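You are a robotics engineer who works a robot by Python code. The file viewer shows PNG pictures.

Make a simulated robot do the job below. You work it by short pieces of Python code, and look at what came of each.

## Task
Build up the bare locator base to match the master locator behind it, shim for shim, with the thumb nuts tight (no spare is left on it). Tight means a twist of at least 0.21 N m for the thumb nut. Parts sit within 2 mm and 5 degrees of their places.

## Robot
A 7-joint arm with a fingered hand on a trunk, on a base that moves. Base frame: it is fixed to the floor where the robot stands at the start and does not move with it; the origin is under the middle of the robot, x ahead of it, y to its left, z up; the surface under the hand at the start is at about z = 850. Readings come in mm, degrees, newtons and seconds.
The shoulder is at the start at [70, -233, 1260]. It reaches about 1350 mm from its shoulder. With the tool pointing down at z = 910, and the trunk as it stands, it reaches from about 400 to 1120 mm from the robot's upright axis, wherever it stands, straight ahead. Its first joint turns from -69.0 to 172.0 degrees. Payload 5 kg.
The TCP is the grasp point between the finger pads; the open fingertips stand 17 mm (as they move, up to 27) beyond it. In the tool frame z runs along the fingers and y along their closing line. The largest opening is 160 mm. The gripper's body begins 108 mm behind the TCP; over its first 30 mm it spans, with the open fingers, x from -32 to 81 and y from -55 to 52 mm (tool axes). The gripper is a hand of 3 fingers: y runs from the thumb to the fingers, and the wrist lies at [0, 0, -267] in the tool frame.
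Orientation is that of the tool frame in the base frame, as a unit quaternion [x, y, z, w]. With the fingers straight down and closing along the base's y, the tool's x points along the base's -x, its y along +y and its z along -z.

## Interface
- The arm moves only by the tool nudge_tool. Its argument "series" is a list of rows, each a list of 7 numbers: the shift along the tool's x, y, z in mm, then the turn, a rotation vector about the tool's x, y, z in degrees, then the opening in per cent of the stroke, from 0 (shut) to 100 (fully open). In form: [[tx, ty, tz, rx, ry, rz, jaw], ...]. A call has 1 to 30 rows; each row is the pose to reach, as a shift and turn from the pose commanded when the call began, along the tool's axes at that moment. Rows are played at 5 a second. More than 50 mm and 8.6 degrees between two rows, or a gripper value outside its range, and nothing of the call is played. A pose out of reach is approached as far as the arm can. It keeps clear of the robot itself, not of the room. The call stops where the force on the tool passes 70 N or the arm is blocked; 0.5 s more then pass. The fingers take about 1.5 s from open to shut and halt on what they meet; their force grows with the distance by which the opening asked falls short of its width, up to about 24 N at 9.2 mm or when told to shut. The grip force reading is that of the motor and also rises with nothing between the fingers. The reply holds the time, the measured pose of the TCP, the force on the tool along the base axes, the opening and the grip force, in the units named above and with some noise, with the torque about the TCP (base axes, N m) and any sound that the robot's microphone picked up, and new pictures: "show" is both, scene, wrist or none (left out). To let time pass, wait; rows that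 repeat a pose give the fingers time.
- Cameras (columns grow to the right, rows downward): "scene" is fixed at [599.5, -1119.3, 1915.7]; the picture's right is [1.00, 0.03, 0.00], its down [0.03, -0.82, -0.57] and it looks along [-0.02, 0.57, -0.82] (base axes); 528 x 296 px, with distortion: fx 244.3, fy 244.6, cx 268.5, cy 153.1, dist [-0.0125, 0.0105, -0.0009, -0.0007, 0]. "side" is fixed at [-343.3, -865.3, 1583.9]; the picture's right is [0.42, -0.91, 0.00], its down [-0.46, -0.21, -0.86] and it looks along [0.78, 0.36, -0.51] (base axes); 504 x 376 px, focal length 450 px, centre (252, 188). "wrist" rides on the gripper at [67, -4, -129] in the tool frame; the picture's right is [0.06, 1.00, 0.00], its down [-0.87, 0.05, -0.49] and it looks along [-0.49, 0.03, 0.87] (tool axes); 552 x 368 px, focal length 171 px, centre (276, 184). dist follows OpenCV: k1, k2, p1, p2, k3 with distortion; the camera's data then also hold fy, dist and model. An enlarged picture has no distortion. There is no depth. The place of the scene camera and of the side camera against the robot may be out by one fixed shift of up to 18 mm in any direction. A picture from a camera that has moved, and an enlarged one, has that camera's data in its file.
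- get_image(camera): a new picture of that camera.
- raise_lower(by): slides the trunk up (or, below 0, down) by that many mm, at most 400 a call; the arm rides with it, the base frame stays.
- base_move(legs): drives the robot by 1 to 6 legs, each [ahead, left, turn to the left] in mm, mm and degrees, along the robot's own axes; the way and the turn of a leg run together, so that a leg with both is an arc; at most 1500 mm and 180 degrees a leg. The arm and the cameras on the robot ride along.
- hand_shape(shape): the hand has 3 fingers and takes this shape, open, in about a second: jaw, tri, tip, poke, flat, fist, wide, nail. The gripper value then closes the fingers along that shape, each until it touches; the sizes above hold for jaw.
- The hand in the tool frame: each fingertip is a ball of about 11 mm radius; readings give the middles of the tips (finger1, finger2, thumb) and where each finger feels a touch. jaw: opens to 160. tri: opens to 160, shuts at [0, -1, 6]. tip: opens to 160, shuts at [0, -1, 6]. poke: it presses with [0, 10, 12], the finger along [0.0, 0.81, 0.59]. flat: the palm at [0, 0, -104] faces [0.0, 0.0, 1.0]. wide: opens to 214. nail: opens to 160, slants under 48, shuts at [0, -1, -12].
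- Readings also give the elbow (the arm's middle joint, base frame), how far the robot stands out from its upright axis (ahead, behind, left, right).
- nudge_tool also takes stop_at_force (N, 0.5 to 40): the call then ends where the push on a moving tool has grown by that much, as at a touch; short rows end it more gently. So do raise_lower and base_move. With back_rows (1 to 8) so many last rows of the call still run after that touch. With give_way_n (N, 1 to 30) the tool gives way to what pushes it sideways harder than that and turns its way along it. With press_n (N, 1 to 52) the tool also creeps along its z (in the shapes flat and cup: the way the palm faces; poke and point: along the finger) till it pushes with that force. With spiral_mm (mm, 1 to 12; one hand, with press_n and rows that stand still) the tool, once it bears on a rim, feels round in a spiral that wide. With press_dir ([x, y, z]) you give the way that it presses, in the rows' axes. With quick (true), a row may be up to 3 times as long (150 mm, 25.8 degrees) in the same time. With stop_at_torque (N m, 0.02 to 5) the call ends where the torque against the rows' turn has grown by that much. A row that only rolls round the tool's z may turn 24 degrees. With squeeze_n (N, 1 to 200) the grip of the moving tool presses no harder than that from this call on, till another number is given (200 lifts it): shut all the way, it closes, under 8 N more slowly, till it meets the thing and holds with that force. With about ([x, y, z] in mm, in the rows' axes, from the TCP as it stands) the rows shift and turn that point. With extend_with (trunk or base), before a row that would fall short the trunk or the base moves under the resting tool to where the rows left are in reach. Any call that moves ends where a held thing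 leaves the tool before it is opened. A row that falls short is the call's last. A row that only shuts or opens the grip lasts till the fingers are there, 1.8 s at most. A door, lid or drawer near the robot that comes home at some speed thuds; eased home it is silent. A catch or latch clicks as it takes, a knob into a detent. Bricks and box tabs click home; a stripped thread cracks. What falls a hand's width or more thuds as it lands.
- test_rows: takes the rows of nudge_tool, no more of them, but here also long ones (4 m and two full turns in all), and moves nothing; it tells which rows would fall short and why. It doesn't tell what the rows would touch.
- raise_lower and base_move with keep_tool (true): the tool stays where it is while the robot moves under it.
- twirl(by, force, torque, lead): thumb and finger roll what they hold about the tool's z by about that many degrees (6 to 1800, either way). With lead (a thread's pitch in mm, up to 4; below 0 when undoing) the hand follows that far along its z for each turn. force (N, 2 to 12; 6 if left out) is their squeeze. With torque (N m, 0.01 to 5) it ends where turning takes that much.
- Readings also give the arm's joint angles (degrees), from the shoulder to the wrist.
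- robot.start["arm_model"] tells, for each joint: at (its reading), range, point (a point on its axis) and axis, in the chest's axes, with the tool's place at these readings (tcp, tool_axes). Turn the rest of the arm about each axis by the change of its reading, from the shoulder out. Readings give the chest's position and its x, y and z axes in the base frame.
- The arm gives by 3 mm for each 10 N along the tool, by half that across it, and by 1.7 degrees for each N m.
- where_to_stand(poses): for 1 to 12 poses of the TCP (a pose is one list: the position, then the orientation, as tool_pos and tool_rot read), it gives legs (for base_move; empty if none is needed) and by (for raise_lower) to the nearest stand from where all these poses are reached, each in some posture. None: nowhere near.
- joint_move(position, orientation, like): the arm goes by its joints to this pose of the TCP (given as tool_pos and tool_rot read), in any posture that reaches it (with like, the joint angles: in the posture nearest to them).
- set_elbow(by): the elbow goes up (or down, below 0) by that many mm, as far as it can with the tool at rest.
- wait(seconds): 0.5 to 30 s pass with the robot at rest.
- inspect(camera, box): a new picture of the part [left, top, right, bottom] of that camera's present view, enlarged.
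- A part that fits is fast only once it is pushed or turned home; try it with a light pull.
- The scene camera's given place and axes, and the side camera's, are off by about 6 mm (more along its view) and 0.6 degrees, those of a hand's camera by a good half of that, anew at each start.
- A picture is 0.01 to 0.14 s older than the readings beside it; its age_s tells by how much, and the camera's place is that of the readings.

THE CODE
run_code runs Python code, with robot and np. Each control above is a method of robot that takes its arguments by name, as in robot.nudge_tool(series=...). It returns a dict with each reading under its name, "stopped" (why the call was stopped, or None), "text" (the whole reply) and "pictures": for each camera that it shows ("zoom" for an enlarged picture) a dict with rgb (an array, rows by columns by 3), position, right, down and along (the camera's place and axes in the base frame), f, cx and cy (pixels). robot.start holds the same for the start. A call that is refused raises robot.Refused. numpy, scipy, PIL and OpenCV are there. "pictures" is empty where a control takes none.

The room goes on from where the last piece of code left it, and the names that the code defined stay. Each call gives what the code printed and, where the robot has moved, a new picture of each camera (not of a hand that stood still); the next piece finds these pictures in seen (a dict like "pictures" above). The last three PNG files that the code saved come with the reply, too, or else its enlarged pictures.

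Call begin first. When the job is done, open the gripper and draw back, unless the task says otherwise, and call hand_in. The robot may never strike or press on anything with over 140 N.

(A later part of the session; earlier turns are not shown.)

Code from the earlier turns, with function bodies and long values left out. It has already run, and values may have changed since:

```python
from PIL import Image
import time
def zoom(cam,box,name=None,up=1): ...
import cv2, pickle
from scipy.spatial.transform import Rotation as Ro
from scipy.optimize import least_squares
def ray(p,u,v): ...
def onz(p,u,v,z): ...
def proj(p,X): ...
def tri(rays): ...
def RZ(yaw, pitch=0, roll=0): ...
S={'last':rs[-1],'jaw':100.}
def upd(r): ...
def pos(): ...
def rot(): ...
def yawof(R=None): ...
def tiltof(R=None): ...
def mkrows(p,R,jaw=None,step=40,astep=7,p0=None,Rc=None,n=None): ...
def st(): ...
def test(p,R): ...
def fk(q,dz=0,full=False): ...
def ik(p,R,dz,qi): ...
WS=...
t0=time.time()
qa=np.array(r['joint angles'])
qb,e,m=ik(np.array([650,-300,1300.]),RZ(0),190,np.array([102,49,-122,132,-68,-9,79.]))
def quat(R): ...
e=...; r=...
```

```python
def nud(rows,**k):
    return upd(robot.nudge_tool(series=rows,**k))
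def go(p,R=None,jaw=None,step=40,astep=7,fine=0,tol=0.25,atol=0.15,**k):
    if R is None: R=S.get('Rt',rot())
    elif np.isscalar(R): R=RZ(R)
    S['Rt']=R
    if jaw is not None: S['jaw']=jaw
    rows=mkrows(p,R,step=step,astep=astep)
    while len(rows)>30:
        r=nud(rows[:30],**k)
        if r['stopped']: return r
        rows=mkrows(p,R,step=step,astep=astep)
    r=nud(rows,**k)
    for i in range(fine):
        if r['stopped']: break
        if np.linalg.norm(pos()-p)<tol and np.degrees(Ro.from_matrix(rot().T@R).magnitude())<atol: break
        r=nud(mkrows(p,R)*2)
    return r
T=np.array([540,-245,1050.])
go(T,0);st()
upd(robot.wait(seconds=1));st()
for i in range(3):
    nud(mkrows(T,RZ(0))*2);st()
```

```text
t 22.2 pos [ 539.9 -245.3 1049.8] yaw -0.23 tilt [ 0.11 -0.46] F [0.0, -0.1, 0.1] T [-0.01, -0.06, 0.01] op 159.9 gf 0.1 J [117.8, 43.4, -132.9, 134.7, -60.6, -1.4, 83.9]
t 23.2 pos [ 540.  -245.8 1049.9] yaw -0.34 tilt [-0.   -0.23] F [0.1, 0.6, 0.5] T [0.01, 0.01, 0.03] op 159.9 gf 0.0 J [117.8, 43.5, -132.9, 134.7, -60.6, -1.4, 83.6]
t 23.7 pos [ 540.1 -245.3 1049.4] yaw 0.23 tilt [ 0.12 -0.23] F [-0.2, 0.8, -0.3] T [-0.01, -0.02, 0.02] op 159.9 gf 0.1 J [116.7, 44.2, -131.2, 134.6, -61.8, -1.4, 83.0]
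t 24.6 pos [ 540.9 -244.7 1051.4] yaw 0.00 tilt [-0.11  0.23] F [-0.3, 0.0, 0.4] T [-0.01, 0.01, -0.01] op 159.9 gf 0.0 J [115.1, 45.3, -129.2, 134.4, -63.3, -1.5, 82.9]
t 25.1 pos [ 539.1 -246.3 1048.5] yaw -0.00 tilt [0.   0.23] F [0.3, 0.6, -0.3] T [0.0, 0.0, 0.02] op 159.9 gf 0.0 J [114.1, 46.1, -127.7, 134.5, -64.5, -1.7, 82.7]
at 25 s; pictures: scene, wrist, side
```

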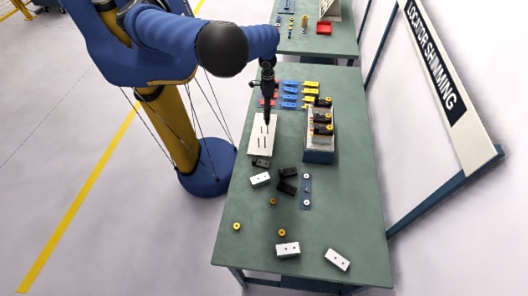

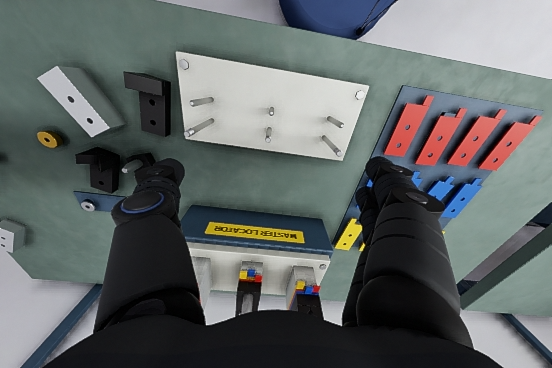

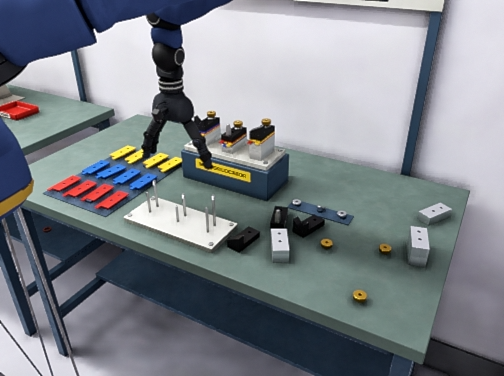

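```python
Z=lambda n=1,j=None:[[0,0,0,0,0,0,float(S['jaw'] if j is None else j)]]*n
for i in range(8):
    nud(Z(5));st()
for i in range(3):
    upd(robot.wait(seconds=1));st()
for i in range(6):
    nud([[0,0.4,0,0,0,0,100.]]*2);st()
for i in range(6):
    nud([[0,-0.4,0,0,0,0,100.]]*2);st()
```

```text
t 26.2 pos [ 538.7 -245.1 1048.8] yaw 0.00 tilt [-0.11  0.23] F [-0.3, -1.3, -0.3] T [0.02, -0.04, 0.0] op 159.9 gf 0.0 J [114.0, 46.0, -127.7, 134.5, -64.5, -1.8, 82.8]
t 27.3 pos [ 538.7 -245.1 1048.8] yaw 0.00 tilt [-0.11  0.23] F [0.6, 0.0, -0.5] T [0.0, 0.0, 0.01] op 159.9 gf 0.1 J [114.0, 46.0, -127.7, 134.5, -64.5, -1.8, 82.8]
t 28.4 pos [ 538.7 -245.1 1048.8] yaw 0.00 tilt [-0.11  0.23] F [-0.7, -0.3, 0.0] T [0.0, 0.0, 0.01] op 159.9 gf 0.2 J [114.0, 46.0, -127.7, 134.5, -64.5, -1.8, 82.8]
t 29.5 pos [ 538.7 -245.1 1048.8] yaw 0.00 tilt [-0.11  0.23] F [-0.5, 0.5, 0.3] T [0.0, 0.0, 0.02] op 159.9 gf 0.0 J [114.0, 46.0, -127.7, 134.5, -64.5, -1.8, 82.8]
t 30.6 pos [ 538.7 -245.1 1048.8] yaw 0.00 tilt [-0.11  0.23] F [1.1, 0.4, -0.4] T [-0.03, 0.0, -0.01] op 159.9 gf 0.1 J [114.0, 46.0, -127.7, 134.5, -64.5, -1.8, 82.8]
t 31.7 pos [ 538.7 -245.1 1048.8] yaw 0.00 tilt [-0.11  0.23] F [0.2, -0.5, 0.2] T [-0.01, -0.01, -0.01] op 159.9 gf 0.1 J [114.0, 46.0, -127.7, 134.5, -64.5, -1.8, 82.8]
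t 32.8 pos [ 538.7 -245.1 1048.8] yaw 0.00 tilt [-0.11  0.23] F [0.5, 0.2, 1.3] T [0.02, -0.01, -0.03] op 159.9 gf 0.1 J [114.0, 46.0, -127.7, 134.5, -64.5, -1.8, 82.8]
t 33.9 pos [ 538.7 -245.1 1048.8] yaw 0.00 tilt [-0.11  0.23] F [1.1, 0.9, -0.7] T [0.0, 0.04, 0.01] op 159.9 gf 0.0 J [114.0, 46.0, -127.7, 134.5, -64.5, -1.8, 82.8]
t 34.9 pos [ 538.7 -245.1 1048.8] yaw 0.00 tilt [-0.11  0.23] F [-0.2, 0.7, 0.3] T [0.0, 0.0, -0.03] op 159.9 gf 0.0 J [114.0, 46.0, -127.7, 134.5, -64.5, -1.8, 82.8]
t 35.9 pos [ 538.7 -245.1 1048.8] yaw 0.00 tilt [-0.11  0.23] F [0.3, 0.4, -0.6] T [0.01, 0.0, -0.03] op 159.9 gf 0.1 J [114.0, 46.0, -127.7, 134.5, -64.5, -1.8, 82.8]
t 36.9 pos [ 538.7 -245.1 1048.8] yaw 0.00 tilt [-0.11  0.23] F [-0.9, -0.1, -0.1] T [-0.02, 0.01, 0.02] op 159.9 gf 0.0 J [114.0, 46.0, -127.7, 134.5, -64.5, -1.8, 82.8]
t 37.5 pos [ 538.8 -245.4 1048.5] yaw 0.00 tilt [-0.11  0.23] F [0.8, -0.2, -0.6] T [0.01, -0.01, 0.0] op 159.9 gf 0.0 J [112.3, 46.7, -125.8, 134.3, -66.0, -2.2, 82.6]
t 37.9 pos [ 537.6 -244.7 1049.2] yaw 0.00 tilt [-0.11  0.23] F [0.4, -0.1, -0.9] T [0.02, 0.03, 0.02] op 159.9 gf 0.0 J [112.3, 46.6, -125.7, 134.4, -65.9, -2.1, 82.7]
t 38.4 pos [ 537.6 -244.8 1049.2] yaw 0.00 tilt [-0.11  0.23] F [0.5, 0.6, 0.3] T [0.01, 0.03, -0.03] op 159.9 gf 0.1 J [112.3, 46.6, -125.7, 134.4, -65.9, -2.1, 82.7]
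t 38.9 pos [ 537.6 -244.8 1049.1] yaw 0.00 tilt [-0.11  0.23] F [0.1, -0.6, 1.1] T [0.01, 0.03, -0.03] op 159.9 gf 0.2 J [112.3, 46.6, -125.7, 134.4, -65.9, -2.1, 82.7]
t 39.4 pos [ 537.7 -244.4 1048.3] yaw 0.00 tilt [-0.11  0.23] F [0.4, -0.3, 0.1] T [-0.01, 0.03, -0.04] op 159.9 gf 0.0 J [112.3, 46.5, -125.7, 134.4, -65.9, -2.2, 82.8]
t 39.9 pos [ 537.6 -243.6 1049.3] yaw 0.00 tilt [-0.11  0.23] F [-0.2, 0.7, -0.1] T [0.01, 0.02, 0.0] op 159.9 gf 0.0 J [112.3, 46.5, -125.6, 134.5, -65.9, -2.2, 83.0]
t 40.5 pos [ 538.8 -244.5 1048.7] yaw 0.00 tilt [-0.11  0.23] F [1.2, -0.4, 0.2] T [-0.01, -0.01, -0.01] op 159.9 gf 0.1 J [112.3, 46.5, -125.6, 134.5, -65.9, -2.2, 82.9]
t 41.0 pos [ 538.8 -244.5 1048.6] yaw 0.00 tilt [-0.11  0.23] F [-0.1, -0.5, 0.1] T [0.0, 0.0, -0.03] op 159.9 gf 0.0 J [112.2, 46.5, -125.6, 134.5, -65.9, -2.2, 82.9]
t 41.5 pos [ 538.1 -245.3 1051.1] yaw 0.00 tilt [-0.11  0.23] F [0.0, 0.3, -0.4] T [-0.01, 0.03, 0.01] op 159.9 gf 0.0 J [112.3, 46.7, -125.6, 134.5, -66.0, -2.1, 82.7]
t 42.0 pos [ 538.2 -245.1 1051.1] yaw 0.00 tilt [-0.11  0.23] F [0.4, 0.4, -1.6] T [0.0, 0.0, 0.02] op 159.9 gf 0.1 J [112.3, 46.7, -125.6, 134.5, -66.0, -2.1, 82.7]
t 42.5 pos [ 538.3 -245.4 1050.8] yaw 0.00 tilt [-0.11  0.23] F [-0.9, -0.5, 0.3] T [-0.01, 0.01, 0.0] op 159.9 gf 0.1 J [112.3, 46.7, -125.7, 134.4, -66.0, -2.2, 82.7]
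t 43.0 pos [ 538.3 -245.4 1050.8] yaw 0.00 tilt [-0.11  0.23] F [-0.2, 0.0, -0.1] T [0.02, 0.02, 0.02] op 159.9 gf 0.0 J [112.3, 46.7, -125.7, 134.4, -66.0, -2.2, 82.7]
at 43 s; pictures: scene, wrist, side
```

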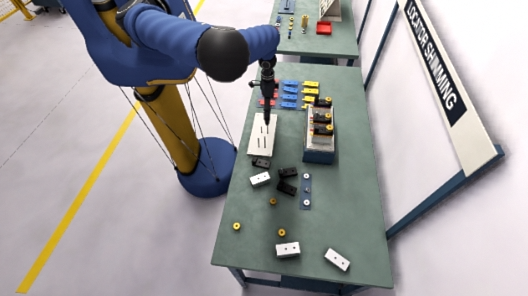

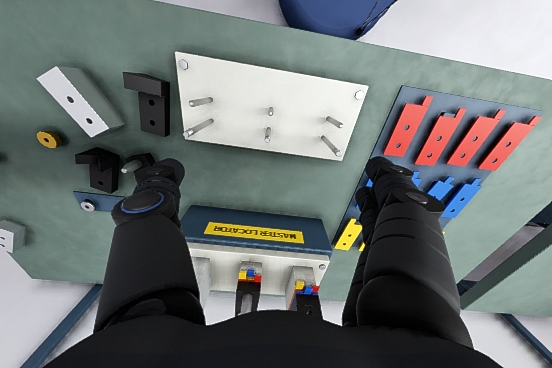

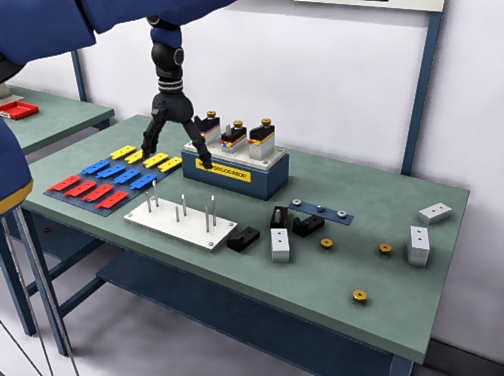

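```python
CM={'t':np.array([67,-4,-129.])}
def mosaic(box=(0,0,552,368),s=3,cam='wrist'):
    W,H=(552,368) if cam=='wrist' else ((504,376) if cam=='side' else (528,296))
    w,h=W/s,H/s
    nx=int(np.ceil((box[2]-box[0])/w-1e-6));ny=int(np.ceil((box[3]-box[1])/h-1e-6))
    x0=min(max(box[0],0),W-nx*w);y0=min(max(box[1],0),H-ny*h)
    big=np.zeros((ny*H,nx*W,3),np.uint8);p0=None
    for j in range(ny):
        for i in range(nx):
            p=robot.inspect(camera=cam,box=[x0+i*w,y0+j*h,x0+(i+1)*w,y0+(j+1)*h])['pictures']['zoom']
            if p0 is None: p0=dict(p)
            else:
                if abs(p['cx']+i*W-p0['cx'])>0.3 or abs(p['cy']+j*H-p0['cy'])>0.3 or abs(p['f']-p0['f'])>.3: print('tile mismatch',i,j,p['cx']+i*W-p0['cx'],p['cy']+j*H-p0['cy'],p['f'])
            big[j*H:(j+1)*H,i*W:(i+1)*W]=p['rgb']
    p0['rgb']=big;p0['tp']=pos();p0['tR']=rot();p0['cam']=cam
    return p0
def save(p,name,scale=1):
    im=p['rgb'] if isinstance(p,dict) else p
    im=Image.fromarray(im)
    if scale!=1: im=im.resize((int(im.width*scale),int(im.height*scale)),Image.LANCZOS)
    im.save(name)
go([620,80,1050],0);upd(robot.wait(seconds=0.6));st()
t0=time.time();m=mosaic();print(time.time()-t0);save(m,'a.png')
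print({k:v for k,v in m.items() if k!='rgb'})
upd(robot.wait(seconds=0.5));st()
```

```text
t 46.5 pos [ 619.5   81.1 1046.2] yaw -0.23 tilt [0. 0.] F [0.3, 0.6, -0.4] T [0.02, 0.02, 0.01] op 159.9 gf 0.1 J [105.3, 11.0, -113.9, 112.4, -65.4, 6.0, 99.7]
tile mismatch 2 0 0.40000000000009095 0.0 512.9
tile mismatch 2 2 0.40000000000009095 0.20000000000004547 512.9
3.946124792098999
{'position': array([ 552.4,   77.8, 1174.6]), 'right': array([-0.06,  1.  , -0.  ]), 'down': array([0.87, 0.05, 0.49]), 'along': array([ 0.49,  0.03, -0.87]), 'f': 512.9, 'cx': 827.8, 'cy': 551.9, 'age_s': 0.029, 'tp': array([ 619.5,   81.1, 1046.2]), 'tR': array([[-1.,  0.,  0.],
       [ 0.,  1.,  0.],
       [ 0.,  0., -1.]]), 'cam': 'wrist'}
t 47.0 pos [ 619.5   81.  1046.2] yaw -0.23 tilt [0. 0.] F [-0.5, 0.0, -0.3] T [-0.01, -0.02, -0.03] op 159.9 gf 0.0 J [105.3, 11.0, -113.9, 112.4, -65.4, 6.0, 99.7]
at 47 s; pictures: scene, wrist, side, a.png
```

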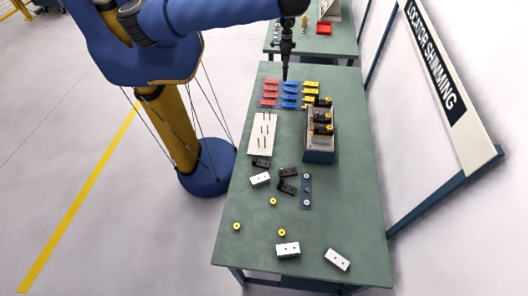

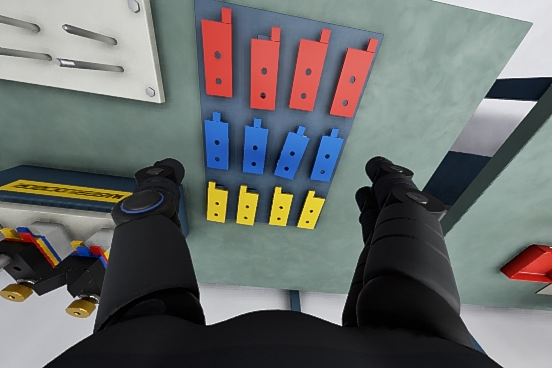

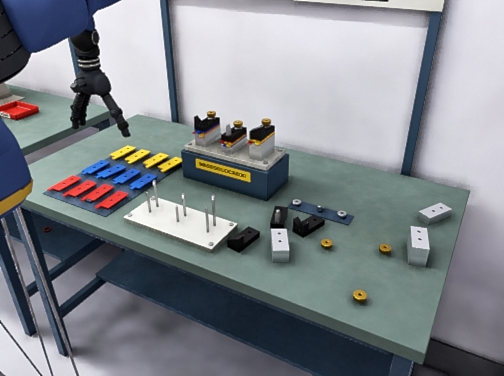

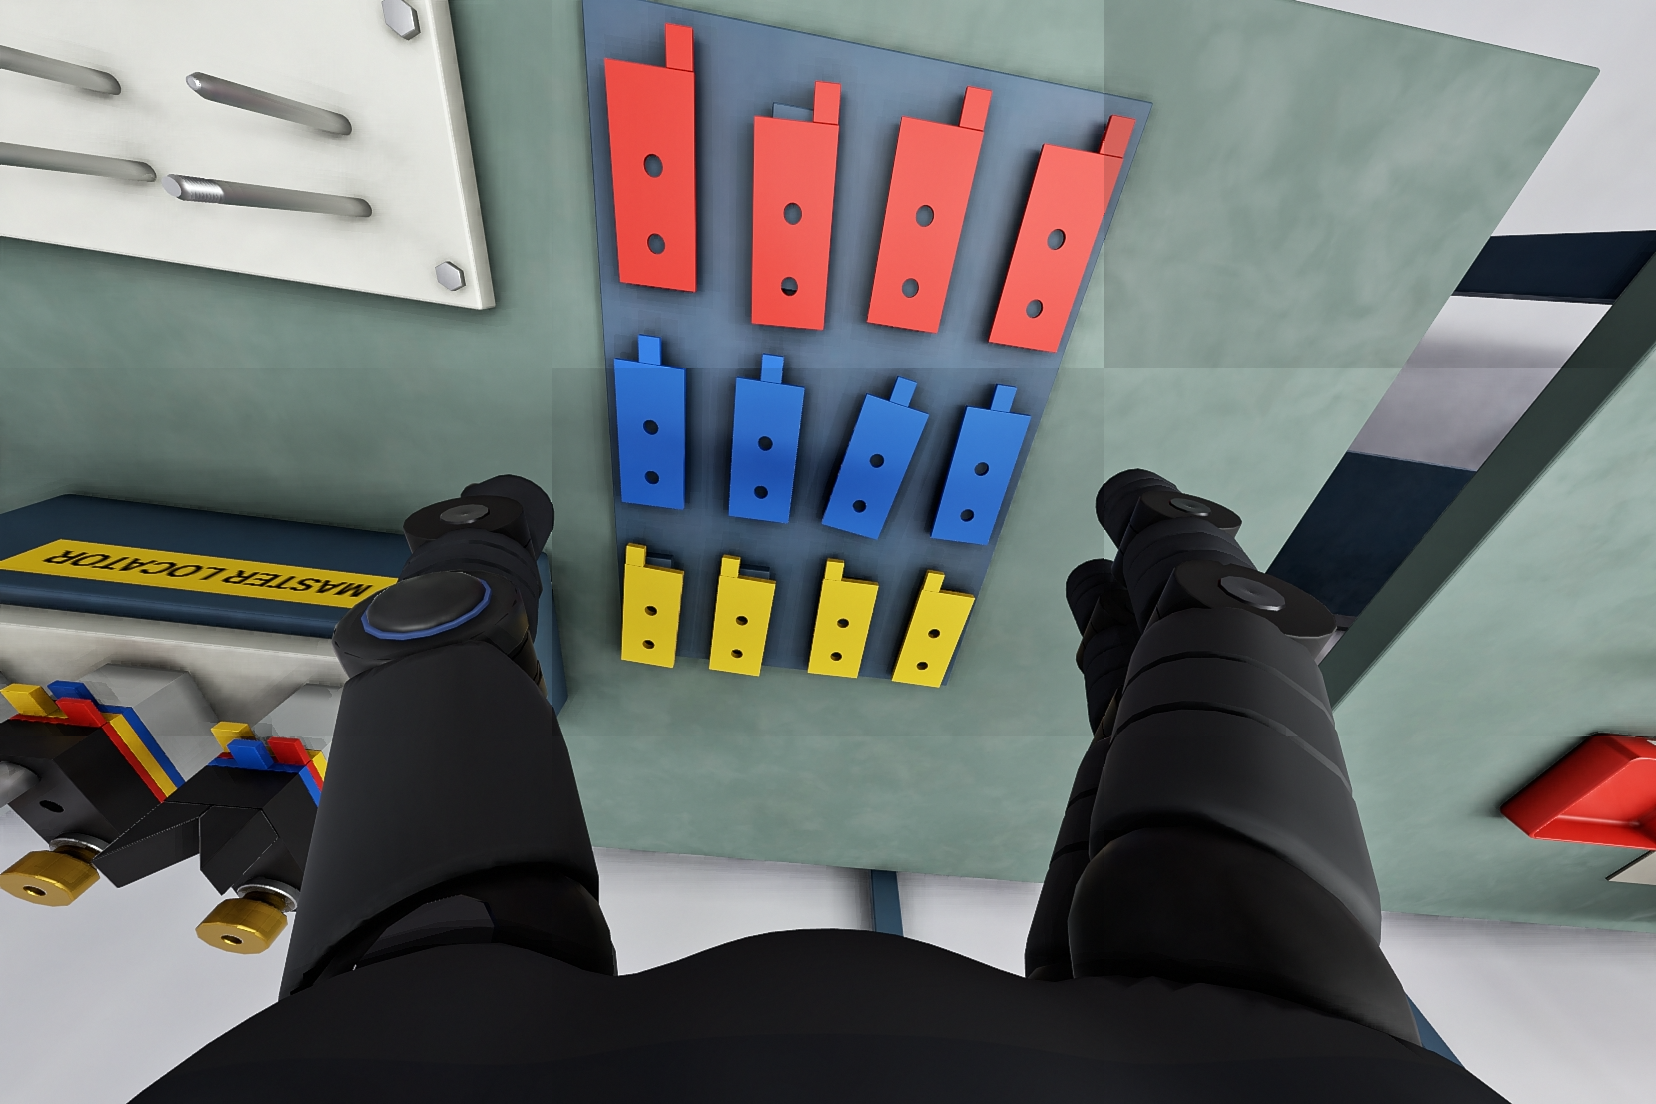

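```python
def settle(t=0.6): return upd(robot.wait(seconds=t))
V=[m]
for p,y,pit in [((600,80,960),0,0),((560,90,930),0,0),((620,110,980),-45,0),((620,110,980),45,0),((590,120,960),90,0),((590,90,1000),135,0),((560,90,960),180,0),((570,80,1040),180,0),((600,80,1000),90,0),((620,60,1000),0,-15),((560,60,980),0,15)]:
    go(p,RZ(y,pit));settle();st()
    mm=mosaic((0,0,552,245));V.append(mm)
pickle.dump(V,open('V.pkl','wb'))
save(np.vstack([np.hstack([cv2.resize(v['rgb'][:736],(552,245)) for v in V[i:i+3]]) for i in range(0,12,3)]),'a.png')
```

```text
t 48.7 pos [602.9  79.6 959.4] yaw -0.23 tilt [0. 0.] F [0.3, 0.1, 0.7] T [0.01, -0.02, 0.0] op 159.9 gf 0.0 J [98.8, 9.6, -117.7, 111.3, -62.7, -1.2, 99.5]
tile mismatch 2 0 0.40000000000009095 0.0 512.9
t 50.2 pos [560.6  87.9 930.7] yaw 0.46 tilt [ 0.   -0.46] F [0.0, -0.8, 0.0] T [0.0, 0.05, 0.01] op 159.9 gf 0.1 J [96.6, 7.3, -118.9, 113.8, -62.2, -4.9, 103.3]
tile mismatch 2 0 0.40000000000009095 0.0 512.9
t 52.7 pos [618.7 110.5 979.6] yaw -45.03 tilt [0.04 0.11] F [-0.1, 0.0, -0.8] T [0.01, 0.02, 0.0] op 159.9 gf 0.0 J [96.8, 8.6, -112.2, 107.7, -67.9, -0.3, 143.0]
tile mismatch 2 0 0.40000000000009095 0.0 512.9
t 56.4 pos [619.4 108.8 979.5] yaw 45.03 tilt [-0.12 -0.3 ] F [-0.1, 0.0, -0.6] T [-0.02, 0.0, 0.0] op 159.9 gf 0.1 J [104.1, 4.9, -121.4, 108.4, -57.5, 4.2, 55.9]
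tile mismatch 2 0 0.40000000000009095 0.0 512.9
t 59.4 pos [589.3 121.8 960.5] yaw 90.00 tilt [0.08 0.24] F [-0.8, 0.3, -0.1] T [0.03, -0.01, -0.01] op 159.9 gf 0.0 J [106.5, 1.1, -125.9, 111.0, -51.4, 3.4, 15.9]
tile mismatch 2 0 0.40000000000009095 0.0 512.9
t 61.9 pos [ 591.2   89.  1000.4] yaw 134.72 tilt [-0.17  0.19] F [-0.4, 0.1, -0.4] T [-0.03, -0.02, -0.01] op 159.9 gf 0.0 J [113.5, 2.2, -130.0, 115.1, -45.7, 6.5, -27.7]
tile mismatch 2 0 0.40000000000009095 0.0 512.9
t 64.3 pos [558.8  89.5 958.9] yaw 179.88 tilt [0.34 0.23] F [0.0, 0.1, 0.4] T [-0.01, 0.04, 0.03] op 159.9 gf 0.0 J [109.6, 0.9, -130.4, 116.8, -46.2, 0.9, -70.7]
tile mismatch 2 0 0.40000000000009095 0.0 512.9
t 65.8 pos [ 571.6   82.6 1041.7] yaw -179.66 tilt [-0.11 -0.11] F [0.0, 0.0, -0.5] T [0.01, 0.02, -0.01] op 159.9 gf 0.0 J [116.0, 4.3, -126.5, 118.9, -48.8, 7.7, -71.4]
tile mismatch 2 0 0.40000000000009095 0.0 512.9
t 69.5 pos [600.4  77.7 998.5] yaw 89.84 tilt [ 0.16 -0.16] F [0.0, -0.2, -0.6] T [0.0, -0.02, 0.01] op 159.9 gf 0.1 J [106.5, 7.8, -121.6, 114.0, -57.4, 3.5, 12.8]
tile mismatch 2 0 0.40000000000009095 0.0 512.9
t 73.1 pos [ 619.3   59.4 1000. ] yaw 0.13 tilt [14.76 -0.1 ] F [0.9, 0.3, 0.3] T [-0.05, 0.02, -0.01] op 159.9 gf 0.1 J [101.8, 10.3, -116.9, 119.7, -67.3, -16.2, 106.9]
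tile mismatch 2 0 0.40000000000009095 0.0 512.9
t 75.0 pos [562.   59.4 981.1] yaw 0.24 tilt [-14.76  -0.03] F [-1.3, -0.3, -0.1] T [0.01, 0.0, -0.03] op 159.9 gf 0.1 J [96.6, 13.6, -113.5, 109.7, -66.1, 13.4, 94.4]
tile mismatch 2 0 0.40000000000009095 0.0 512.9
at 75 s; pictures: scene, wrist, side, a.png
```

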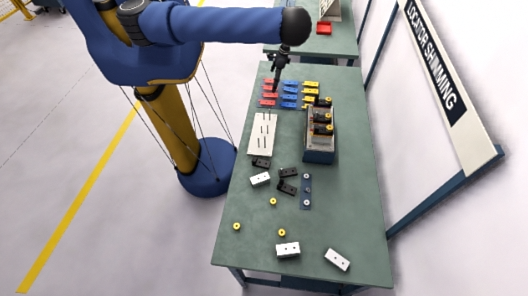

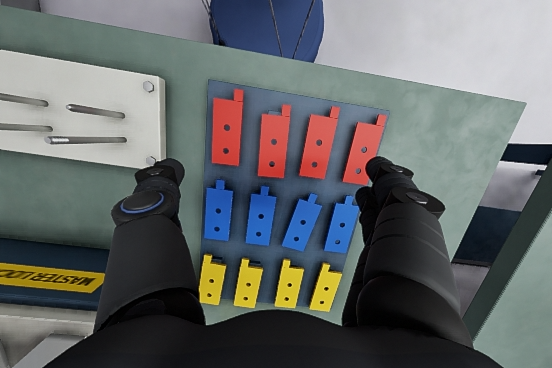

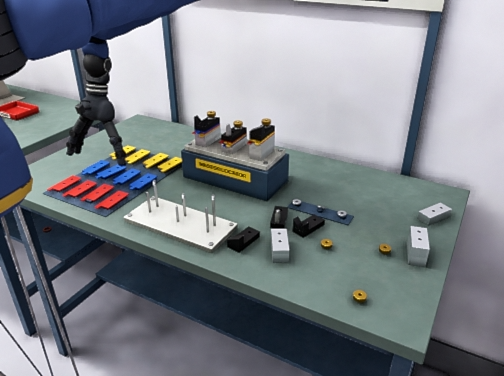

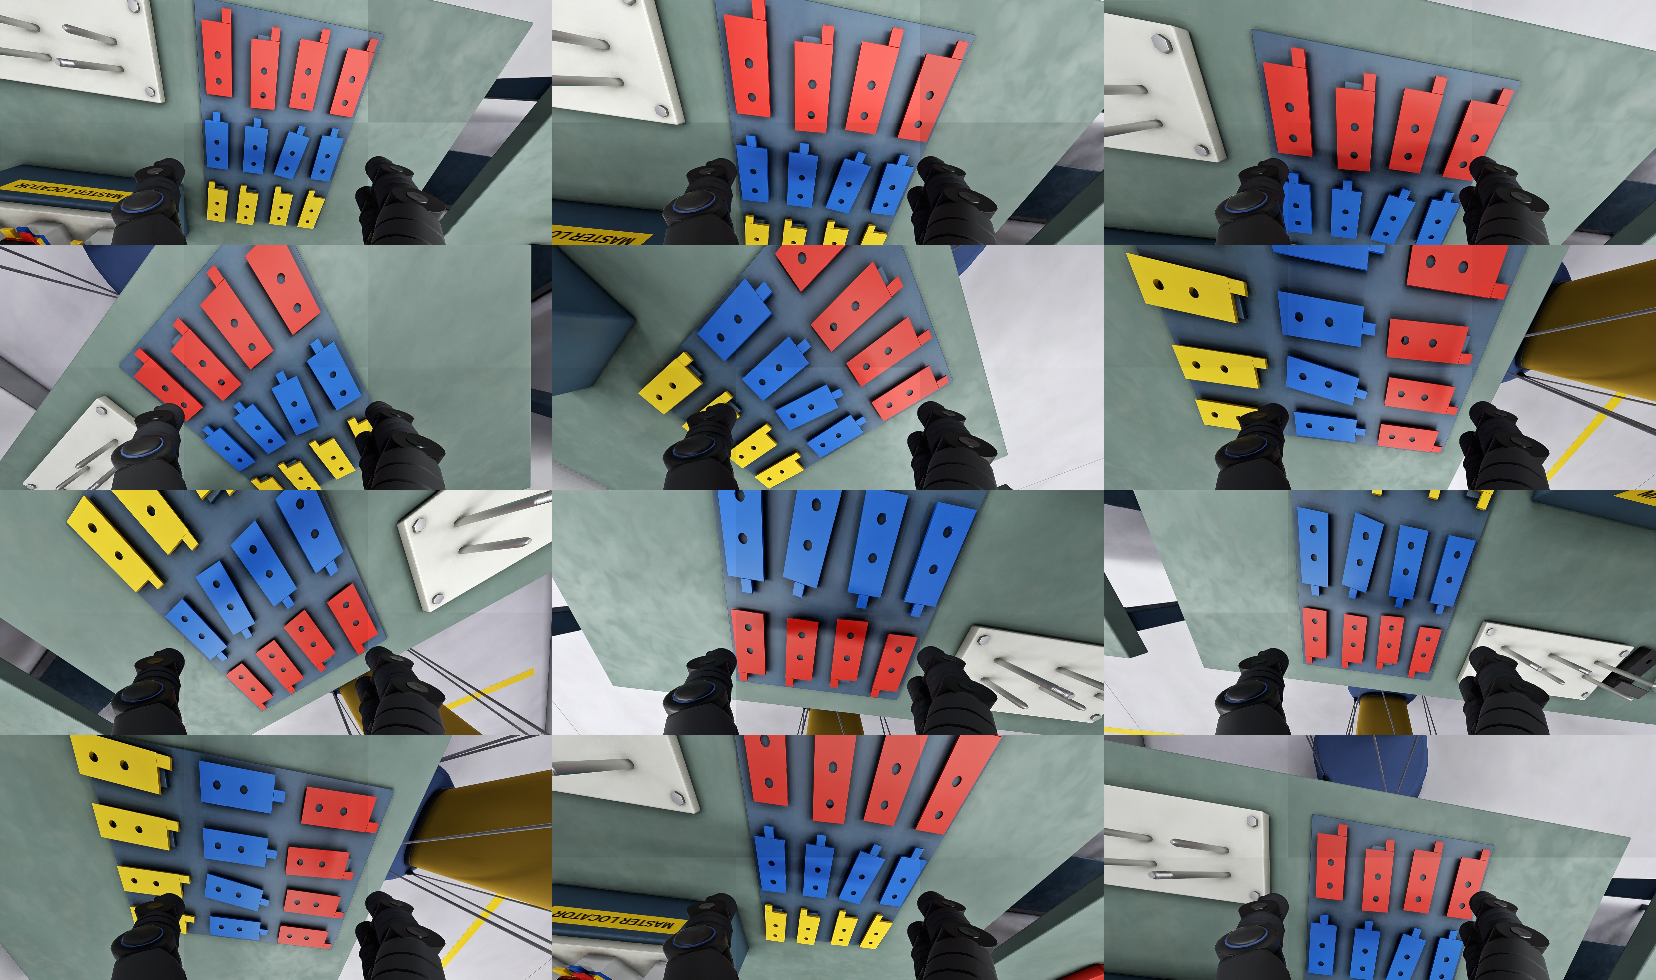

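```python
def Rcam(p):
    M=np.c_[p['right'],p['down'],p['along']];u,s,vt=np.linalg.svd(M);return u@vt
# nominal mount
Rm=Ro.from_matrix([v['tR'].T@Rcam(v) for v in V]).mean().as_matrix(); tm=np.mean([v['tR'].T@(v['position']-v['tp']) for v in V],0)
print(Rm.round(4),tm,[ (v['tR'].T@(v['position']-v['tp'])).round(1) for v in V[:4]])
def colmask(rgb,c):
    a=cv2.GaussianBlur(rgb,(0,0),0.6).astype(np.float32);r,g,b=a[...,0],a[...,1],a[...,2]
    if c=='r': return r-np.maximum(g,b)
    if c=='b': return b-r
    if c=='y': return np.minimum(r,g)-b
def holes(v,c,z=858):
    s=colmask(v['rgb'],c);mk=(s>{'r':70,'b':95,'y':80}[c]).astype(np.uint8)
    cs,h=cv2.findContours(mk,cv2.RETR_CCOMP,cv2.CHAIN_APPROX_NONE);out=[]
    if h is None: return out
    for k,cn in enumerate(cs):
        if h[0][k][3]<0 or len(cn)<15: continue
        x,y,w,hh=cv2.boundingRect(cn)
        if x<5 or y<5: continue
        ch={'r':0,'b':2,'y':0}[c]
        sub=v['rgb'][y-4:y+hh+4,x-4:x+w+4,ch].astype(np.float32)
        big=cv2.resize(sub,None,fx=4,fy=4,interpolation=cv2.INTER_CUBIC)
        hi=np.median(np.r_[sub[0],sub[-1],sub[:,0],sub[:,-1]]);lo=np.percentile(sub,10)
        c2,_=cv2.findContours((big<(hi*.6+lo*.4)).astype(np.uint8),cv2.RETR_EXTERNAL,cv2.CHAIN_APPROX_NONE)
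        if not c2: continue
        c2=max(c2,key=cv2.contourArea)[:,0,:]
        uv=(c2+.5)/4+[x-4,y-4]
        W=np.array([onz(v,a,b,z) for a,b in uv[::2]])[:,:2]
        A=np.c_[2*W,np.ones(len(W))];sol=np.linalg.lstsq(A,(W**2).sum(1),rcond=None)[0];cc=sol[:2];rr=np.sqrt(sol[2]+cc@cc)
        e=np.std(np.linalg.norm(W-cc,axis=1))
        if 2.5<rr<6 and e<0.35: out.append((np.r_[cc,z],proj(v,np.r_[cc,z])[0],rr,e))
    return out
pts=[];obs=[]
for i,v in enumerate(V):
    for c in 'rby':
        for X,uv,rr,e in holes(v,c):
            d=[np.linalg.norm(X-p[0]) if p[1]==c else 1e9 for p in pts]
            if d and min(d)<13: j=int(np.argmin(d))
            else: pts.append((X,c,rr));j=len(pts)-1
            obs.append((i,j,uv,rr,e))
print(len(pts),len(obs))
for j,p in enumerate(pts): print(j,p[1],p[0],round(p[2],2),sum(o[1]==j for o in obs))
```

```text
[[ 0.06 -0.87 -0.49]
 [ 1.    0.05  0.03]
 [-0.   -0.49  0.87]] [  67.23   -4.05 -128.49] [array([  67.1,   -3.6, -128.4]), array([  68. ,   -5.2, -128.8]), array([  68.4,   -4.6, -128.6]), array([  66.8,   -5.7, -128.2])]
24 229
0 r [567.95 194.04 858.  ] 4.65 12
1 r [534.53 196.99 858.  ] 4.69 12
2 r [561.86 123.23 858.  ] 4.7 12
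3 r [528.4  126.14 858.  ] 4.71 12
4 r [565.12  56.9  858.  ] 4.62 12
5 r [531.57  57.82 858.  ] 4.7 12
6 r [549.34 -14.05 858.  ] 4.64 12
7 r [515.78 -12.06 858.  ] 4.68 10
8 b [696.35 181.15 858.  ] 4.55 11
9 b [662.94 184.11 858.  ] 4.6 12
10 b [693.96 107.26 858.  ] 4.47 12
11 b [661.52 115.53 858.  ] 4.58 12
12 b [687.87  40.93 858.  ] 4.52 12
13 b [654.45  43.77 858.  ] 4.59 12
14 b [681.88 -30.35 858.  ] 4.52 11
15 b [648.38 -27.55 858.  ] 4.57 11
16 y [831.85 170.86 858.  ] 4.38 5
17 y [798.44 175.08 858.  ] 4.4 4
18 y [826.29 100.63 858.  ] 4.49 6
19 y [792.9  103.59 858.  ] 4.4 7
20 y [828.4   21.28 858.  ] 4.42 5
21 y [795.15  25.9  858.  ] 4.44 6
22 y [823.23 -48.18 858.  ] 4.5 4
23 y [790.09 -42.71 858.  ] 4.49 5
at 75 s; pictures: none, as the robot has not moved
```

```python
for v in V: print((v['tR'].T@(v['position']-v['tp'])).round(2),Ro.from_matrix(Rm.T@v['tR'].T@Rcam(v)).as_rotvec(degrees=True))
def ba(mode,free=0):
    base=[(Rcam(v),np.array(v['position'])) if mode=='cam' else (v['tR']@Rm,v['tp']+v['tR']@tm) for v in V]
    I=np.array([o[0] for o in obs]);J=np.array([o[1] for o in obs]);UV=np.array([o[2] for o in obs])
    n=len(pts)
    def f(x):
        dR=Ro.from_rotvec(x[:3],degrees=True).as_matrix();X=x[7:7+3*n].reshape(-1,3);out=[]
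        for i,(R,t) in enumerate(base):
            k=I==i;Rt=R@dR;tt=t+R@x[3:6]
            if free:
                e=x[7+3*n+6*i:7+3*n+6*i+6];tt=tt+e[:3];Rt=Ro.from_rotvec(e[3:],degrees=True).as_matrix()@Rt
            Y=(X[J[k]]-tt)@Rt;v=V[i]
            out.append((np.c_[v['cx']+v['f']*(1+x[6])*Y[:,0]/Y[:,2],v['cy']+v['f']*(1+x[6])*Y[:,1]/Y[:,2]]-UV[k]).ravel())
        if free: out.append((x[7+3*n:].reshape(-1,6)*[.4,.4,.4,3,3,3]).ravel())
        out.append([x[6]*100])
        return np.concatenate(out)
    x0=np.r_[np.zeros(7),np.array([p[0] for p in pts]).ravel(),np.zeros(6*len(V)*free)]
    s=least_squares(f,x0,loss='soft_l1');r=s.fun[:2*len(obs)]
    print(mode,free,'rms px',np.sqrt(np.mean(r**2)),'rot',s.x[:3],'t(tool)',Rm@s.x[3:6],'df',s.x[6])
    if free: print(s.x[7+3*n:].reshape(-1,6))
    return s.x
xa=ba('cam');xb=ba('tool');xc=ba('cam',1);xd=ba('tool',1)
print(xc[7:7+72].reshape(-1,3))
```

```text
[  67.09   -3.57 -128.4 ] [ 0.01 -0.04 -0.16]
[  67.98   -5.17 -128.8 ] [-0.01 -0.08 -0.09]
[  68.43   -4.58 -128.57] [ 0.06 -0.04  0.12]
[  66.78   -5.67 -128.16] [-0.09 -0.03 -0.01]
[  66.51   -3.86 -129.85] [-0.13 -0.02  0.04]
[  68.16   -5.08 -128.48] [ 0.07 -0.07 -0.01]
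[  66.94   -3.7  -128.8 ] [-0.02 -0.08  0.02]
[  66.56   -3.65 -128.19] [-0.    0.08 -0.01]
[  65.56   -1.95 -126.74] [ 0.15  0.11 -0.03]
[  66.56   -2.85 -128.9 ] [0.08 0.06 0.06]
[  67.98   -4.37 -128.55] [-0.06  0.02  0.05]
[  68.22   -4.2  -128.46] [-0.06  0.09  0.01]
cam 0 rms px 1.0454439753827618 rot [-0.31 -0.   -0.15] t(tool) [4.37 1.66 0.13] df 0.0008213165111442572
tool 0 rms px 1.3350461049555788 rot [-0.53  0.45 -0.45] t(tool) [ 6.17 -0.2  -1.05] df 0.01014252939406005
cam 1 rms px 0.05583305379961567 rot [-0.26  0.36 -0.3 ] t(tool) [3.98 0.14 0.1 ] df 0.00020502231580370135
[[ 0.35 -1.09 -0.3  -0.02 -0.   -0.04]
 [-0.27  0.54 -0.36  0.01  0.02  0.03]
 [ 0.18  0.13  0.21 -0.06 -0.02  0.01]
 [ 0.36  0.27  0.36  0.05 -0.03 -0.04]
 [-0.33 -0.37 -0.61 -0.01  0.03  0.01]
 [-0.63  0.25  0.61  0.    0.02 -0.05]
 [-0.29 -0.55 -0.8  -0.07  0.02  0.06]
 [ 0.02  0.09  0.53 -0.01  0.01  0.03]
 [-0.04  0.69  0.84  0.05  0.02  0.01]
 [ 0.55 -0.05  0.12  0.02 -0.04  0.02]
 [ 0.08  0.38 -0.18  0.   -0.01  0.01]
 [ 0.   -0.35 -0.41 -0.02  0.   -0.02]]
tool 1 rms px 0.05753734096412148 rot [-0.27  0.46 -0.43] t(tool) [ 4.04 -0.12  0.32] df 0.0002446679184992412
[[ 0.89 -0.41 -0.1  -0.06  0.01  0.08]
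 [-0.64 -0.1  -0.19 -0.08  0.03  0.07]
 [-0.91  0.08  0.02 -0.03  0.07 -0.11]
 [ 0.11 -0.24  0.08 -0.   -0.02 -0.05]
 [ 0.5   0.77  0.67  0.11 -0.05 -0.04]
 [ 0.88 -0.31  0.43 -0.04 -0.05 -0.07]
 [ 0.07 -0.23 -0.44  0.   -0.01 -0.  ]
 [ 0.11  0.1   0.07 -0.01  0.02  0.07]
 [-0.29 -0.69 -0.62 -0.03 -0.02  0.09]
 [-0.01  0.58  0.48  0.01  0.02 -0.01]
 [-0.3   0.52 -0.3   0.09 -0.02 -0.02]
 [-0.38 -0.04 -0.1   0.03 -0.    0.01]]
[[564.7  192.36 862.9 ]
 [531.79 194.97 862.9 ]
 [559.17 122.53 862.83]
 [526.24 125.14 862.84]
 [562.85  57.28 862.79]
 [529.84  57.99 862.81]
 [547.8  -12.5  862.75]
 [514.8  -10.76 862.72]
 [690.97 180.38 863.82]
 [658.03 182.98 863.84]
 [689.09 107.67 863.79]
 [657.01 115.59 863.8 ]
 [683.39  42.44 863.8 ]
 [650.46  45.05 863.76]
 [677.88 -27.46 863.8 ]
 [644.94 -24.82 863.78]
 [823.73 171.   864.92]
 [790.98 174.94 864.86]
 [818.77 102.03 864.75]
 [785.78 104.66 864.81]
 [821.19  24.25 864.72]
 [788.48  28.49 864.69]
 [815.89 -43.6  865.26]
 [783.55 -38.53 864.93]]
at 75 s; pictures: none, as the robot has not moved
```

```python
dRm=Ro.from_rotvec((xc[:3]+xd[:3])/2,degrees=True).as_matrix()
RM=Rm@dRm; TM=tm+Rm@((xc[3:6]+xd[3:6])/2)
print(RM,TM)
def cal(v):
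    if 'raw' in v: return v
    v=dict(v);v['raw']={k:v[k] for k in ('position','right','down','along')}
    Rt1=Rcam(v)@Rm.T; t1=v['position']-Rt1@tm
    Rt=Ro.from_matrix([Rt1,Rt1,v['tR']]).mean().as_matrix();t=(t1+v['tp'])/2
    return setpose(v,Rt,t)
def setpose(v,Rt,t):
    v=dict(v);R=Rt@RM
    v['position']=t+Rt@TM;v['right'],v['down'],v['along']=R.T;v['Rt']=Rt;v['t']=t
    return v
def mosaic(box=(0,0,552,368),s=3,cam='wrist'):
    W,H=(552,368) if cam=='wrist' else ((504,376) if cam=='side' else (528,296))
    w,h=W/s,H/s
    nx=int(np.ceil((box[2]-box[0])/w-1e-6));ny=int(np.ceil((box[3]-box[1])/h-1e-6))
    x0=min(max(box[0],0),W-nx*w);y0=min(max(box[1],0),H-ny*h)
    big=np.zeros((ny*H,nx*W,3),np.uint8);p0=None;cs=[]
    for j in range(ny):
        for i in range(nx):
            p=robot.inspect(camera=cam,box=[float(x0+i*w),float(y0+j*h),float(x0+(i+1)*w),float(y0+(j+1)*h)])['pictures']['zoom']
            if p0 is None: p0=dict(p)
            cs.append((p['cx']+i*W,p['cy']+j*H))
            big[j*H:(j+1)*H,i*W:(i+1)*W]=p['rgb']
    p0['cx'],p0['cy']=np.mean(cs,0)
    p0['rgb']=big;p0['tp']=pos();p0['tR']=rot();p0['cam']=cam
    return cal(p0) if cam=='wrist' else p0
def ortho(v,c,z,size=(120,120),res=8,grid=10,yaw=0,gain=1):
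    # picture: right = +y, down = +x (like the wrist view)
    nx,ny=int(size[0]*res),int(size[1]*res)
    a=(np.arange(nx)+.5)/res-size[0]/2;b=(np.arange(ny)+.5)/res-size[1]/2
    A,B=np.meshgrid(a,b,indexing='ij');cs,sn=np.cos(np.radians(yaw)),np.sin(np.radians(yaw))
    X=np.c_[(c[0]+A*cs-B*sn).ravel(),(c[1]+A*sn+B*cs).ravel(),np.full(A.size,z)]
    uv=(proj(v,X)-.5).astype(np.float32).reshape(nx,ny,2)
    im=cv2.remap(v['rgb'],uv[...,0],uv[...,1],cv2.INTER_CUBIC)
    if gain!=1: im=(255*(im/255.)**(1/gain)).astype(np.uint8)
    if grid:
        im=im.copy()
        o=(c[0],c[1]) if yaw==0 else (0,0)
        for g in np.arange(np.ceil((o[0]-size[0]/2)/grid)*grid,o[0]+size[0]/2,grid):
            r=int((g-o[0]+size[0]/2)*res);cv2.line(im,(0,r),(10,r),(255,0,255),1);cv2.putText(im,'%d'%g,(11,r+4),0,.38,(255,0,255),1)
            for h in np.arange(np.ceil((o[1]-size[1]/2)/grid)*grid,o[1]+size[1]/2,grid):
                q=int((h-o[1]+size[1]/2)*res);im[max(r-1,0):r+1,max(q-1,0):q+1]=(255,0,255)
        for h in np.arange(np.ceil((o[1]-size[1]/2)/grid)*grid,o[1]+size[1]/2,grid):
            q=int((h-o[1]+size[1]/2)*res);cv2.line(im,(q,0),(q,10),(255,0,255),1);cv2.putText(im,'%d'%h,(q-14,22),0,.38,(255,0,255),1)
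    return im
SH={}
Xs=((xc+xd)/2)[7:79].reshape(-1,3)
for k in range(12):
    a,b=Xs[2*k],Xs[2*k+1];SH['rby'[k//4]+str(4-k%4)]=(a,b)
    print('rby'[k//4]+str(4-k%4),a,b,np.linalg.norm(a-b).round(2),np.degrees(np.arctan2(*(a-b)[1::-1])).round(1))
go([540,0,1050],0)
B=[]
for p,y in [((530,-240,1050),0),((500,-240,1000),0),((520,-170,1010),0),((510,-320,1010),0)]:
    go(p,y);settle();st();B.append(mosaic((0,0,552,245)))
save(B[1],'a.png')
```

```text
[[ 0.07 -0.87 -0.49]
 [ 1.    0.06  0.04]
 [-0.   -0.5   0.87]] [  71.24   -4.04 -128.28]
r4 [564.74 192.96 862.1 ] [531.73 195.54 862.1 ] 33.11 -4.5
r3 [559.3  122.92 862.02] [526.27 125.49 862.04] 33.13 -4.5
r2 [563.08  57.49 861.97] [529.97  58.15 861.99] 33.12 -1.1
r1 [548.09 -12.51 861.92] [514.99 -10.81 861.9 ] 33.15 -2.9
b4 [691.39 181.12 863.  ] [658.35 183.69 863.03] 33.13 -4.5
b3 [689.61 108.21 862.95] [657.43 116.1  862.97] 33.14 -13.8
b2 [683.98  42.78 862.94] [650.95  45.35 862.91] 33.13 -4.4
b1 [678.56 -27.33 862.92] [645.52 -24.73 862.92] 33.14 -4.5
y4 [824.56 171.91 864.07] [791.7  175.81 864.01] 33.09 -6.8
y3 [819.69 102.73 863.87] [786.59 105.32 863.94] 33.2 -4.5
y2 [822.2   24.73 863.83] [789.39  28.93 863.81] 33.08 -7.3
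y1 [816.94 -43.3  864.39] [784.52 -38.27 864.06] 32.81 -8.8
t 79.2 pos [ 532.2 -239.5 1049.8] yaw 0.11 tilt [ 0.   -0.11] F [0.2, -0.1, -0.1] T [0.01, -0.03, -0.02] op 159.9 gf 0.0 J [109.3, 47.5, -120.7, 135.3, -69.8, -2.4, 83.9]
t 81.2 pos [ 500.6 -240.7  999.4] yaw 0.11 tilt [-0.11 -0.  ] F [0.0, 0.0, -0.1] T [0.01, 0.0, 0.01] op 159.9 gf 0.0 J [104.5, 47.3, -123.1, 137.1, -67.6, -9.3, 85.0]
t 82.7 pos [ 518.8 -169.6 1008.6] yaw 0.11 tilt [-0.11 -0.11] F [-0.1, 0.2, 0.0] T [0.01, 0.05, -0.01] op 159.9 gf 0.1 J [104.1, 38.0, -120.3, 134.8, -67.1, -6.8, 92.3]
t 84.6 pos [ 509.2 -321.2 1011.4] yaw 0.11 tilt [0. 0.] F [0.0, 0.3, 0.7] T [-0.01, -0.04, 0.01] op 159.9 gf 0.0 J [108.3, 57.8, -125.5, 135.7, -69.4, -7.2, 73.5]
at 85 s; pictures: scene, wrist, side, a.png
```

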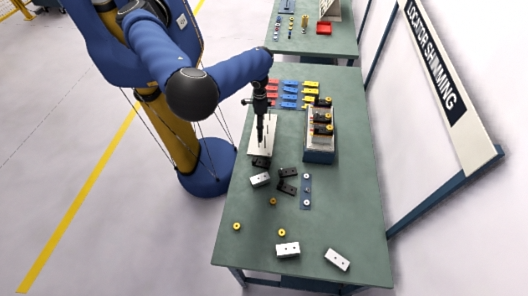

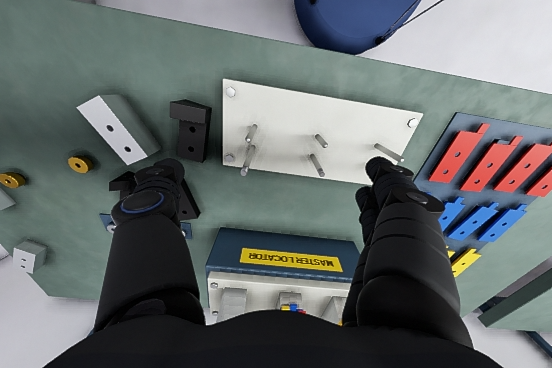

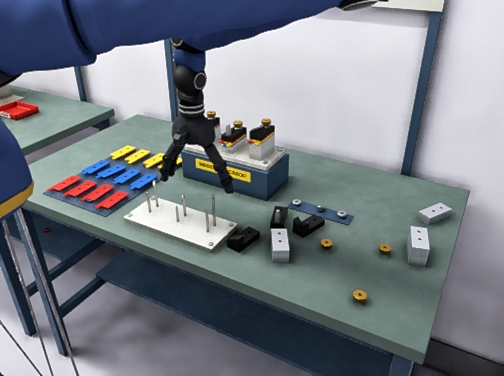

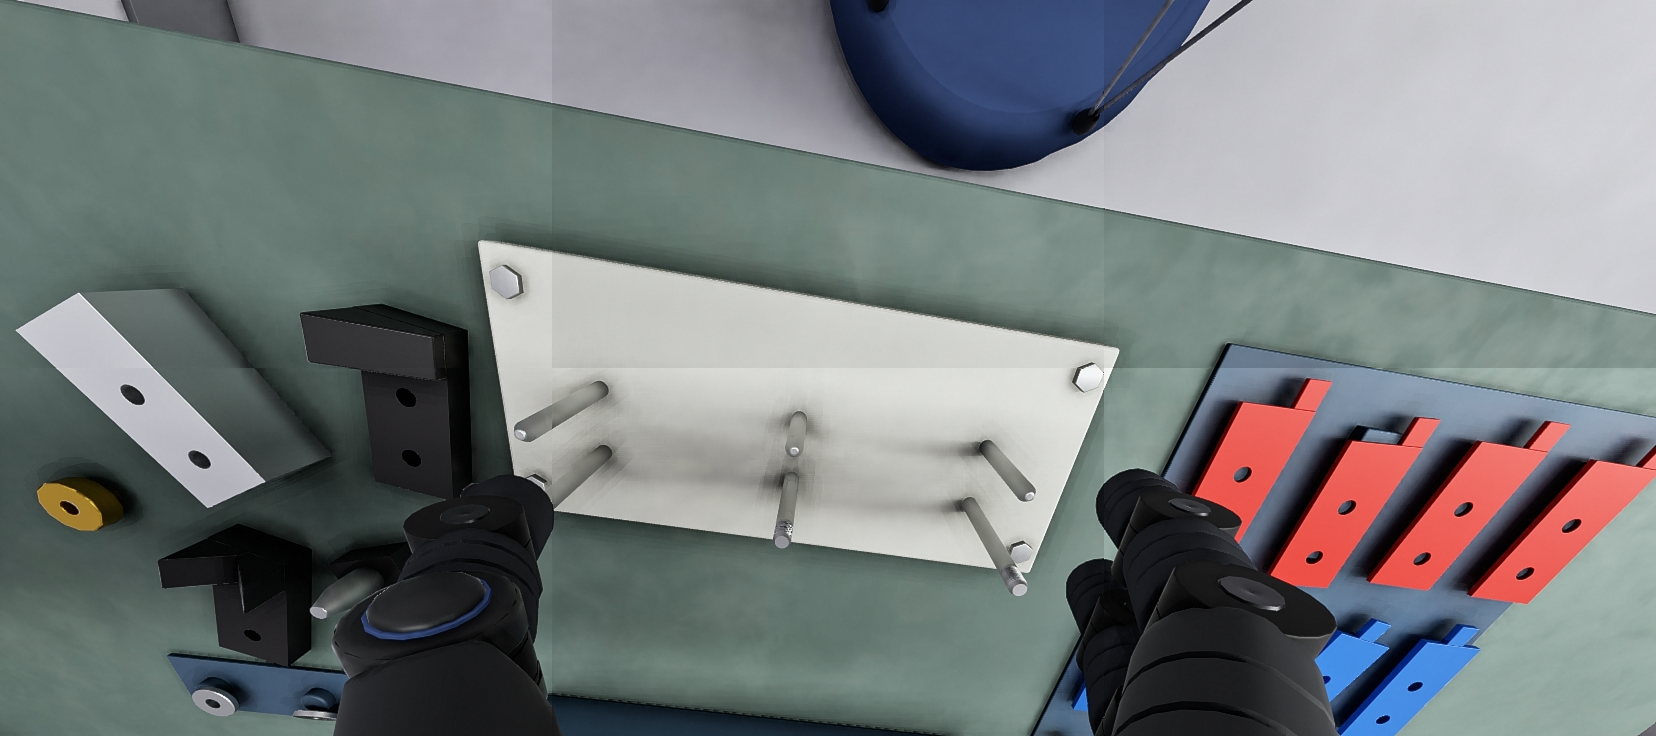

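```python
def vert(v,foot,tip,z0=862):
    F=onz(v,*foot,z0);o,d=ray(v,*tip);s=np.dot(F[:2]-o[:2],d[:2])/np.dot(d[:2],d[:2]);return np.r_[F[:2],(o+s*d)[2]]
v=B[1]
LM={}
LM['Rp']=vert(v,(600,388),(521,435));LM['Mp']=vert(v,(798,418),(794,451));LM['Ms']=vert(v,(790,480),(782,541));LM['Lp']=vert(v,(985,447),(1030,495));LM['Ls']=vert(v,(968,504),(1020,589))
LM['Rs']=np.r_[onz(v,604,452,862)[:2],LM['Rp'][2]+22]
LM['hFR']=onz(v,505,281,866);LM['hFL']=onz(v,1087,377,866);LM['hBL']=onz(v,1020,551,866);LM['hBR']=onz(v,535,484,866)
for k in LM: print(k,LM[k])
def crop(v,X,h=20,k=4,mark=True,gain=1):
    u=proj(v,X)[0];M=np.array([[k,0,-(u[0]-h)*k+k*.5-.5],[0,k,-(u[1]-h)*k+k*.5-.5]],np.float32)
    im=cv2.warpAffine(v['rgb'],M,(int(2*h*k),int(2*h*k)),flags=cv2.INTER_CUBIC)
    if gain!=1: im=(255*(im/255.)**(1/gain)).astype(np.uint8)
    c=int(h*k)
    if mark: im[c-1:c+1,c-1:c+1]=(255,0,0)
    return im
save(np.vstack([np.hstack([crop(v,LM[k]) for k in LM]) for v in B]),'a.png')
```

```text
Rp [ 493.22 -354.01  939.76]
Mp [ 501.13 -254.19  914.58]
Ms [ 535.58 -257.07  932.43]
Lp [ 509.41 -154.13  928.44]
Ls [ 542.82 -156.3   949.  ]
Rs [ 526.77 -356.72  961.76]
hFR [ 447.93 -388.08  866.  ]
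hFL [ 469.68 -113.4   866.  ]
hBL [ 568.6  -121.01  866.  ]
hBR [ 546.21 -394.9   866.  ]
at 85 s; pictures: a.png
```

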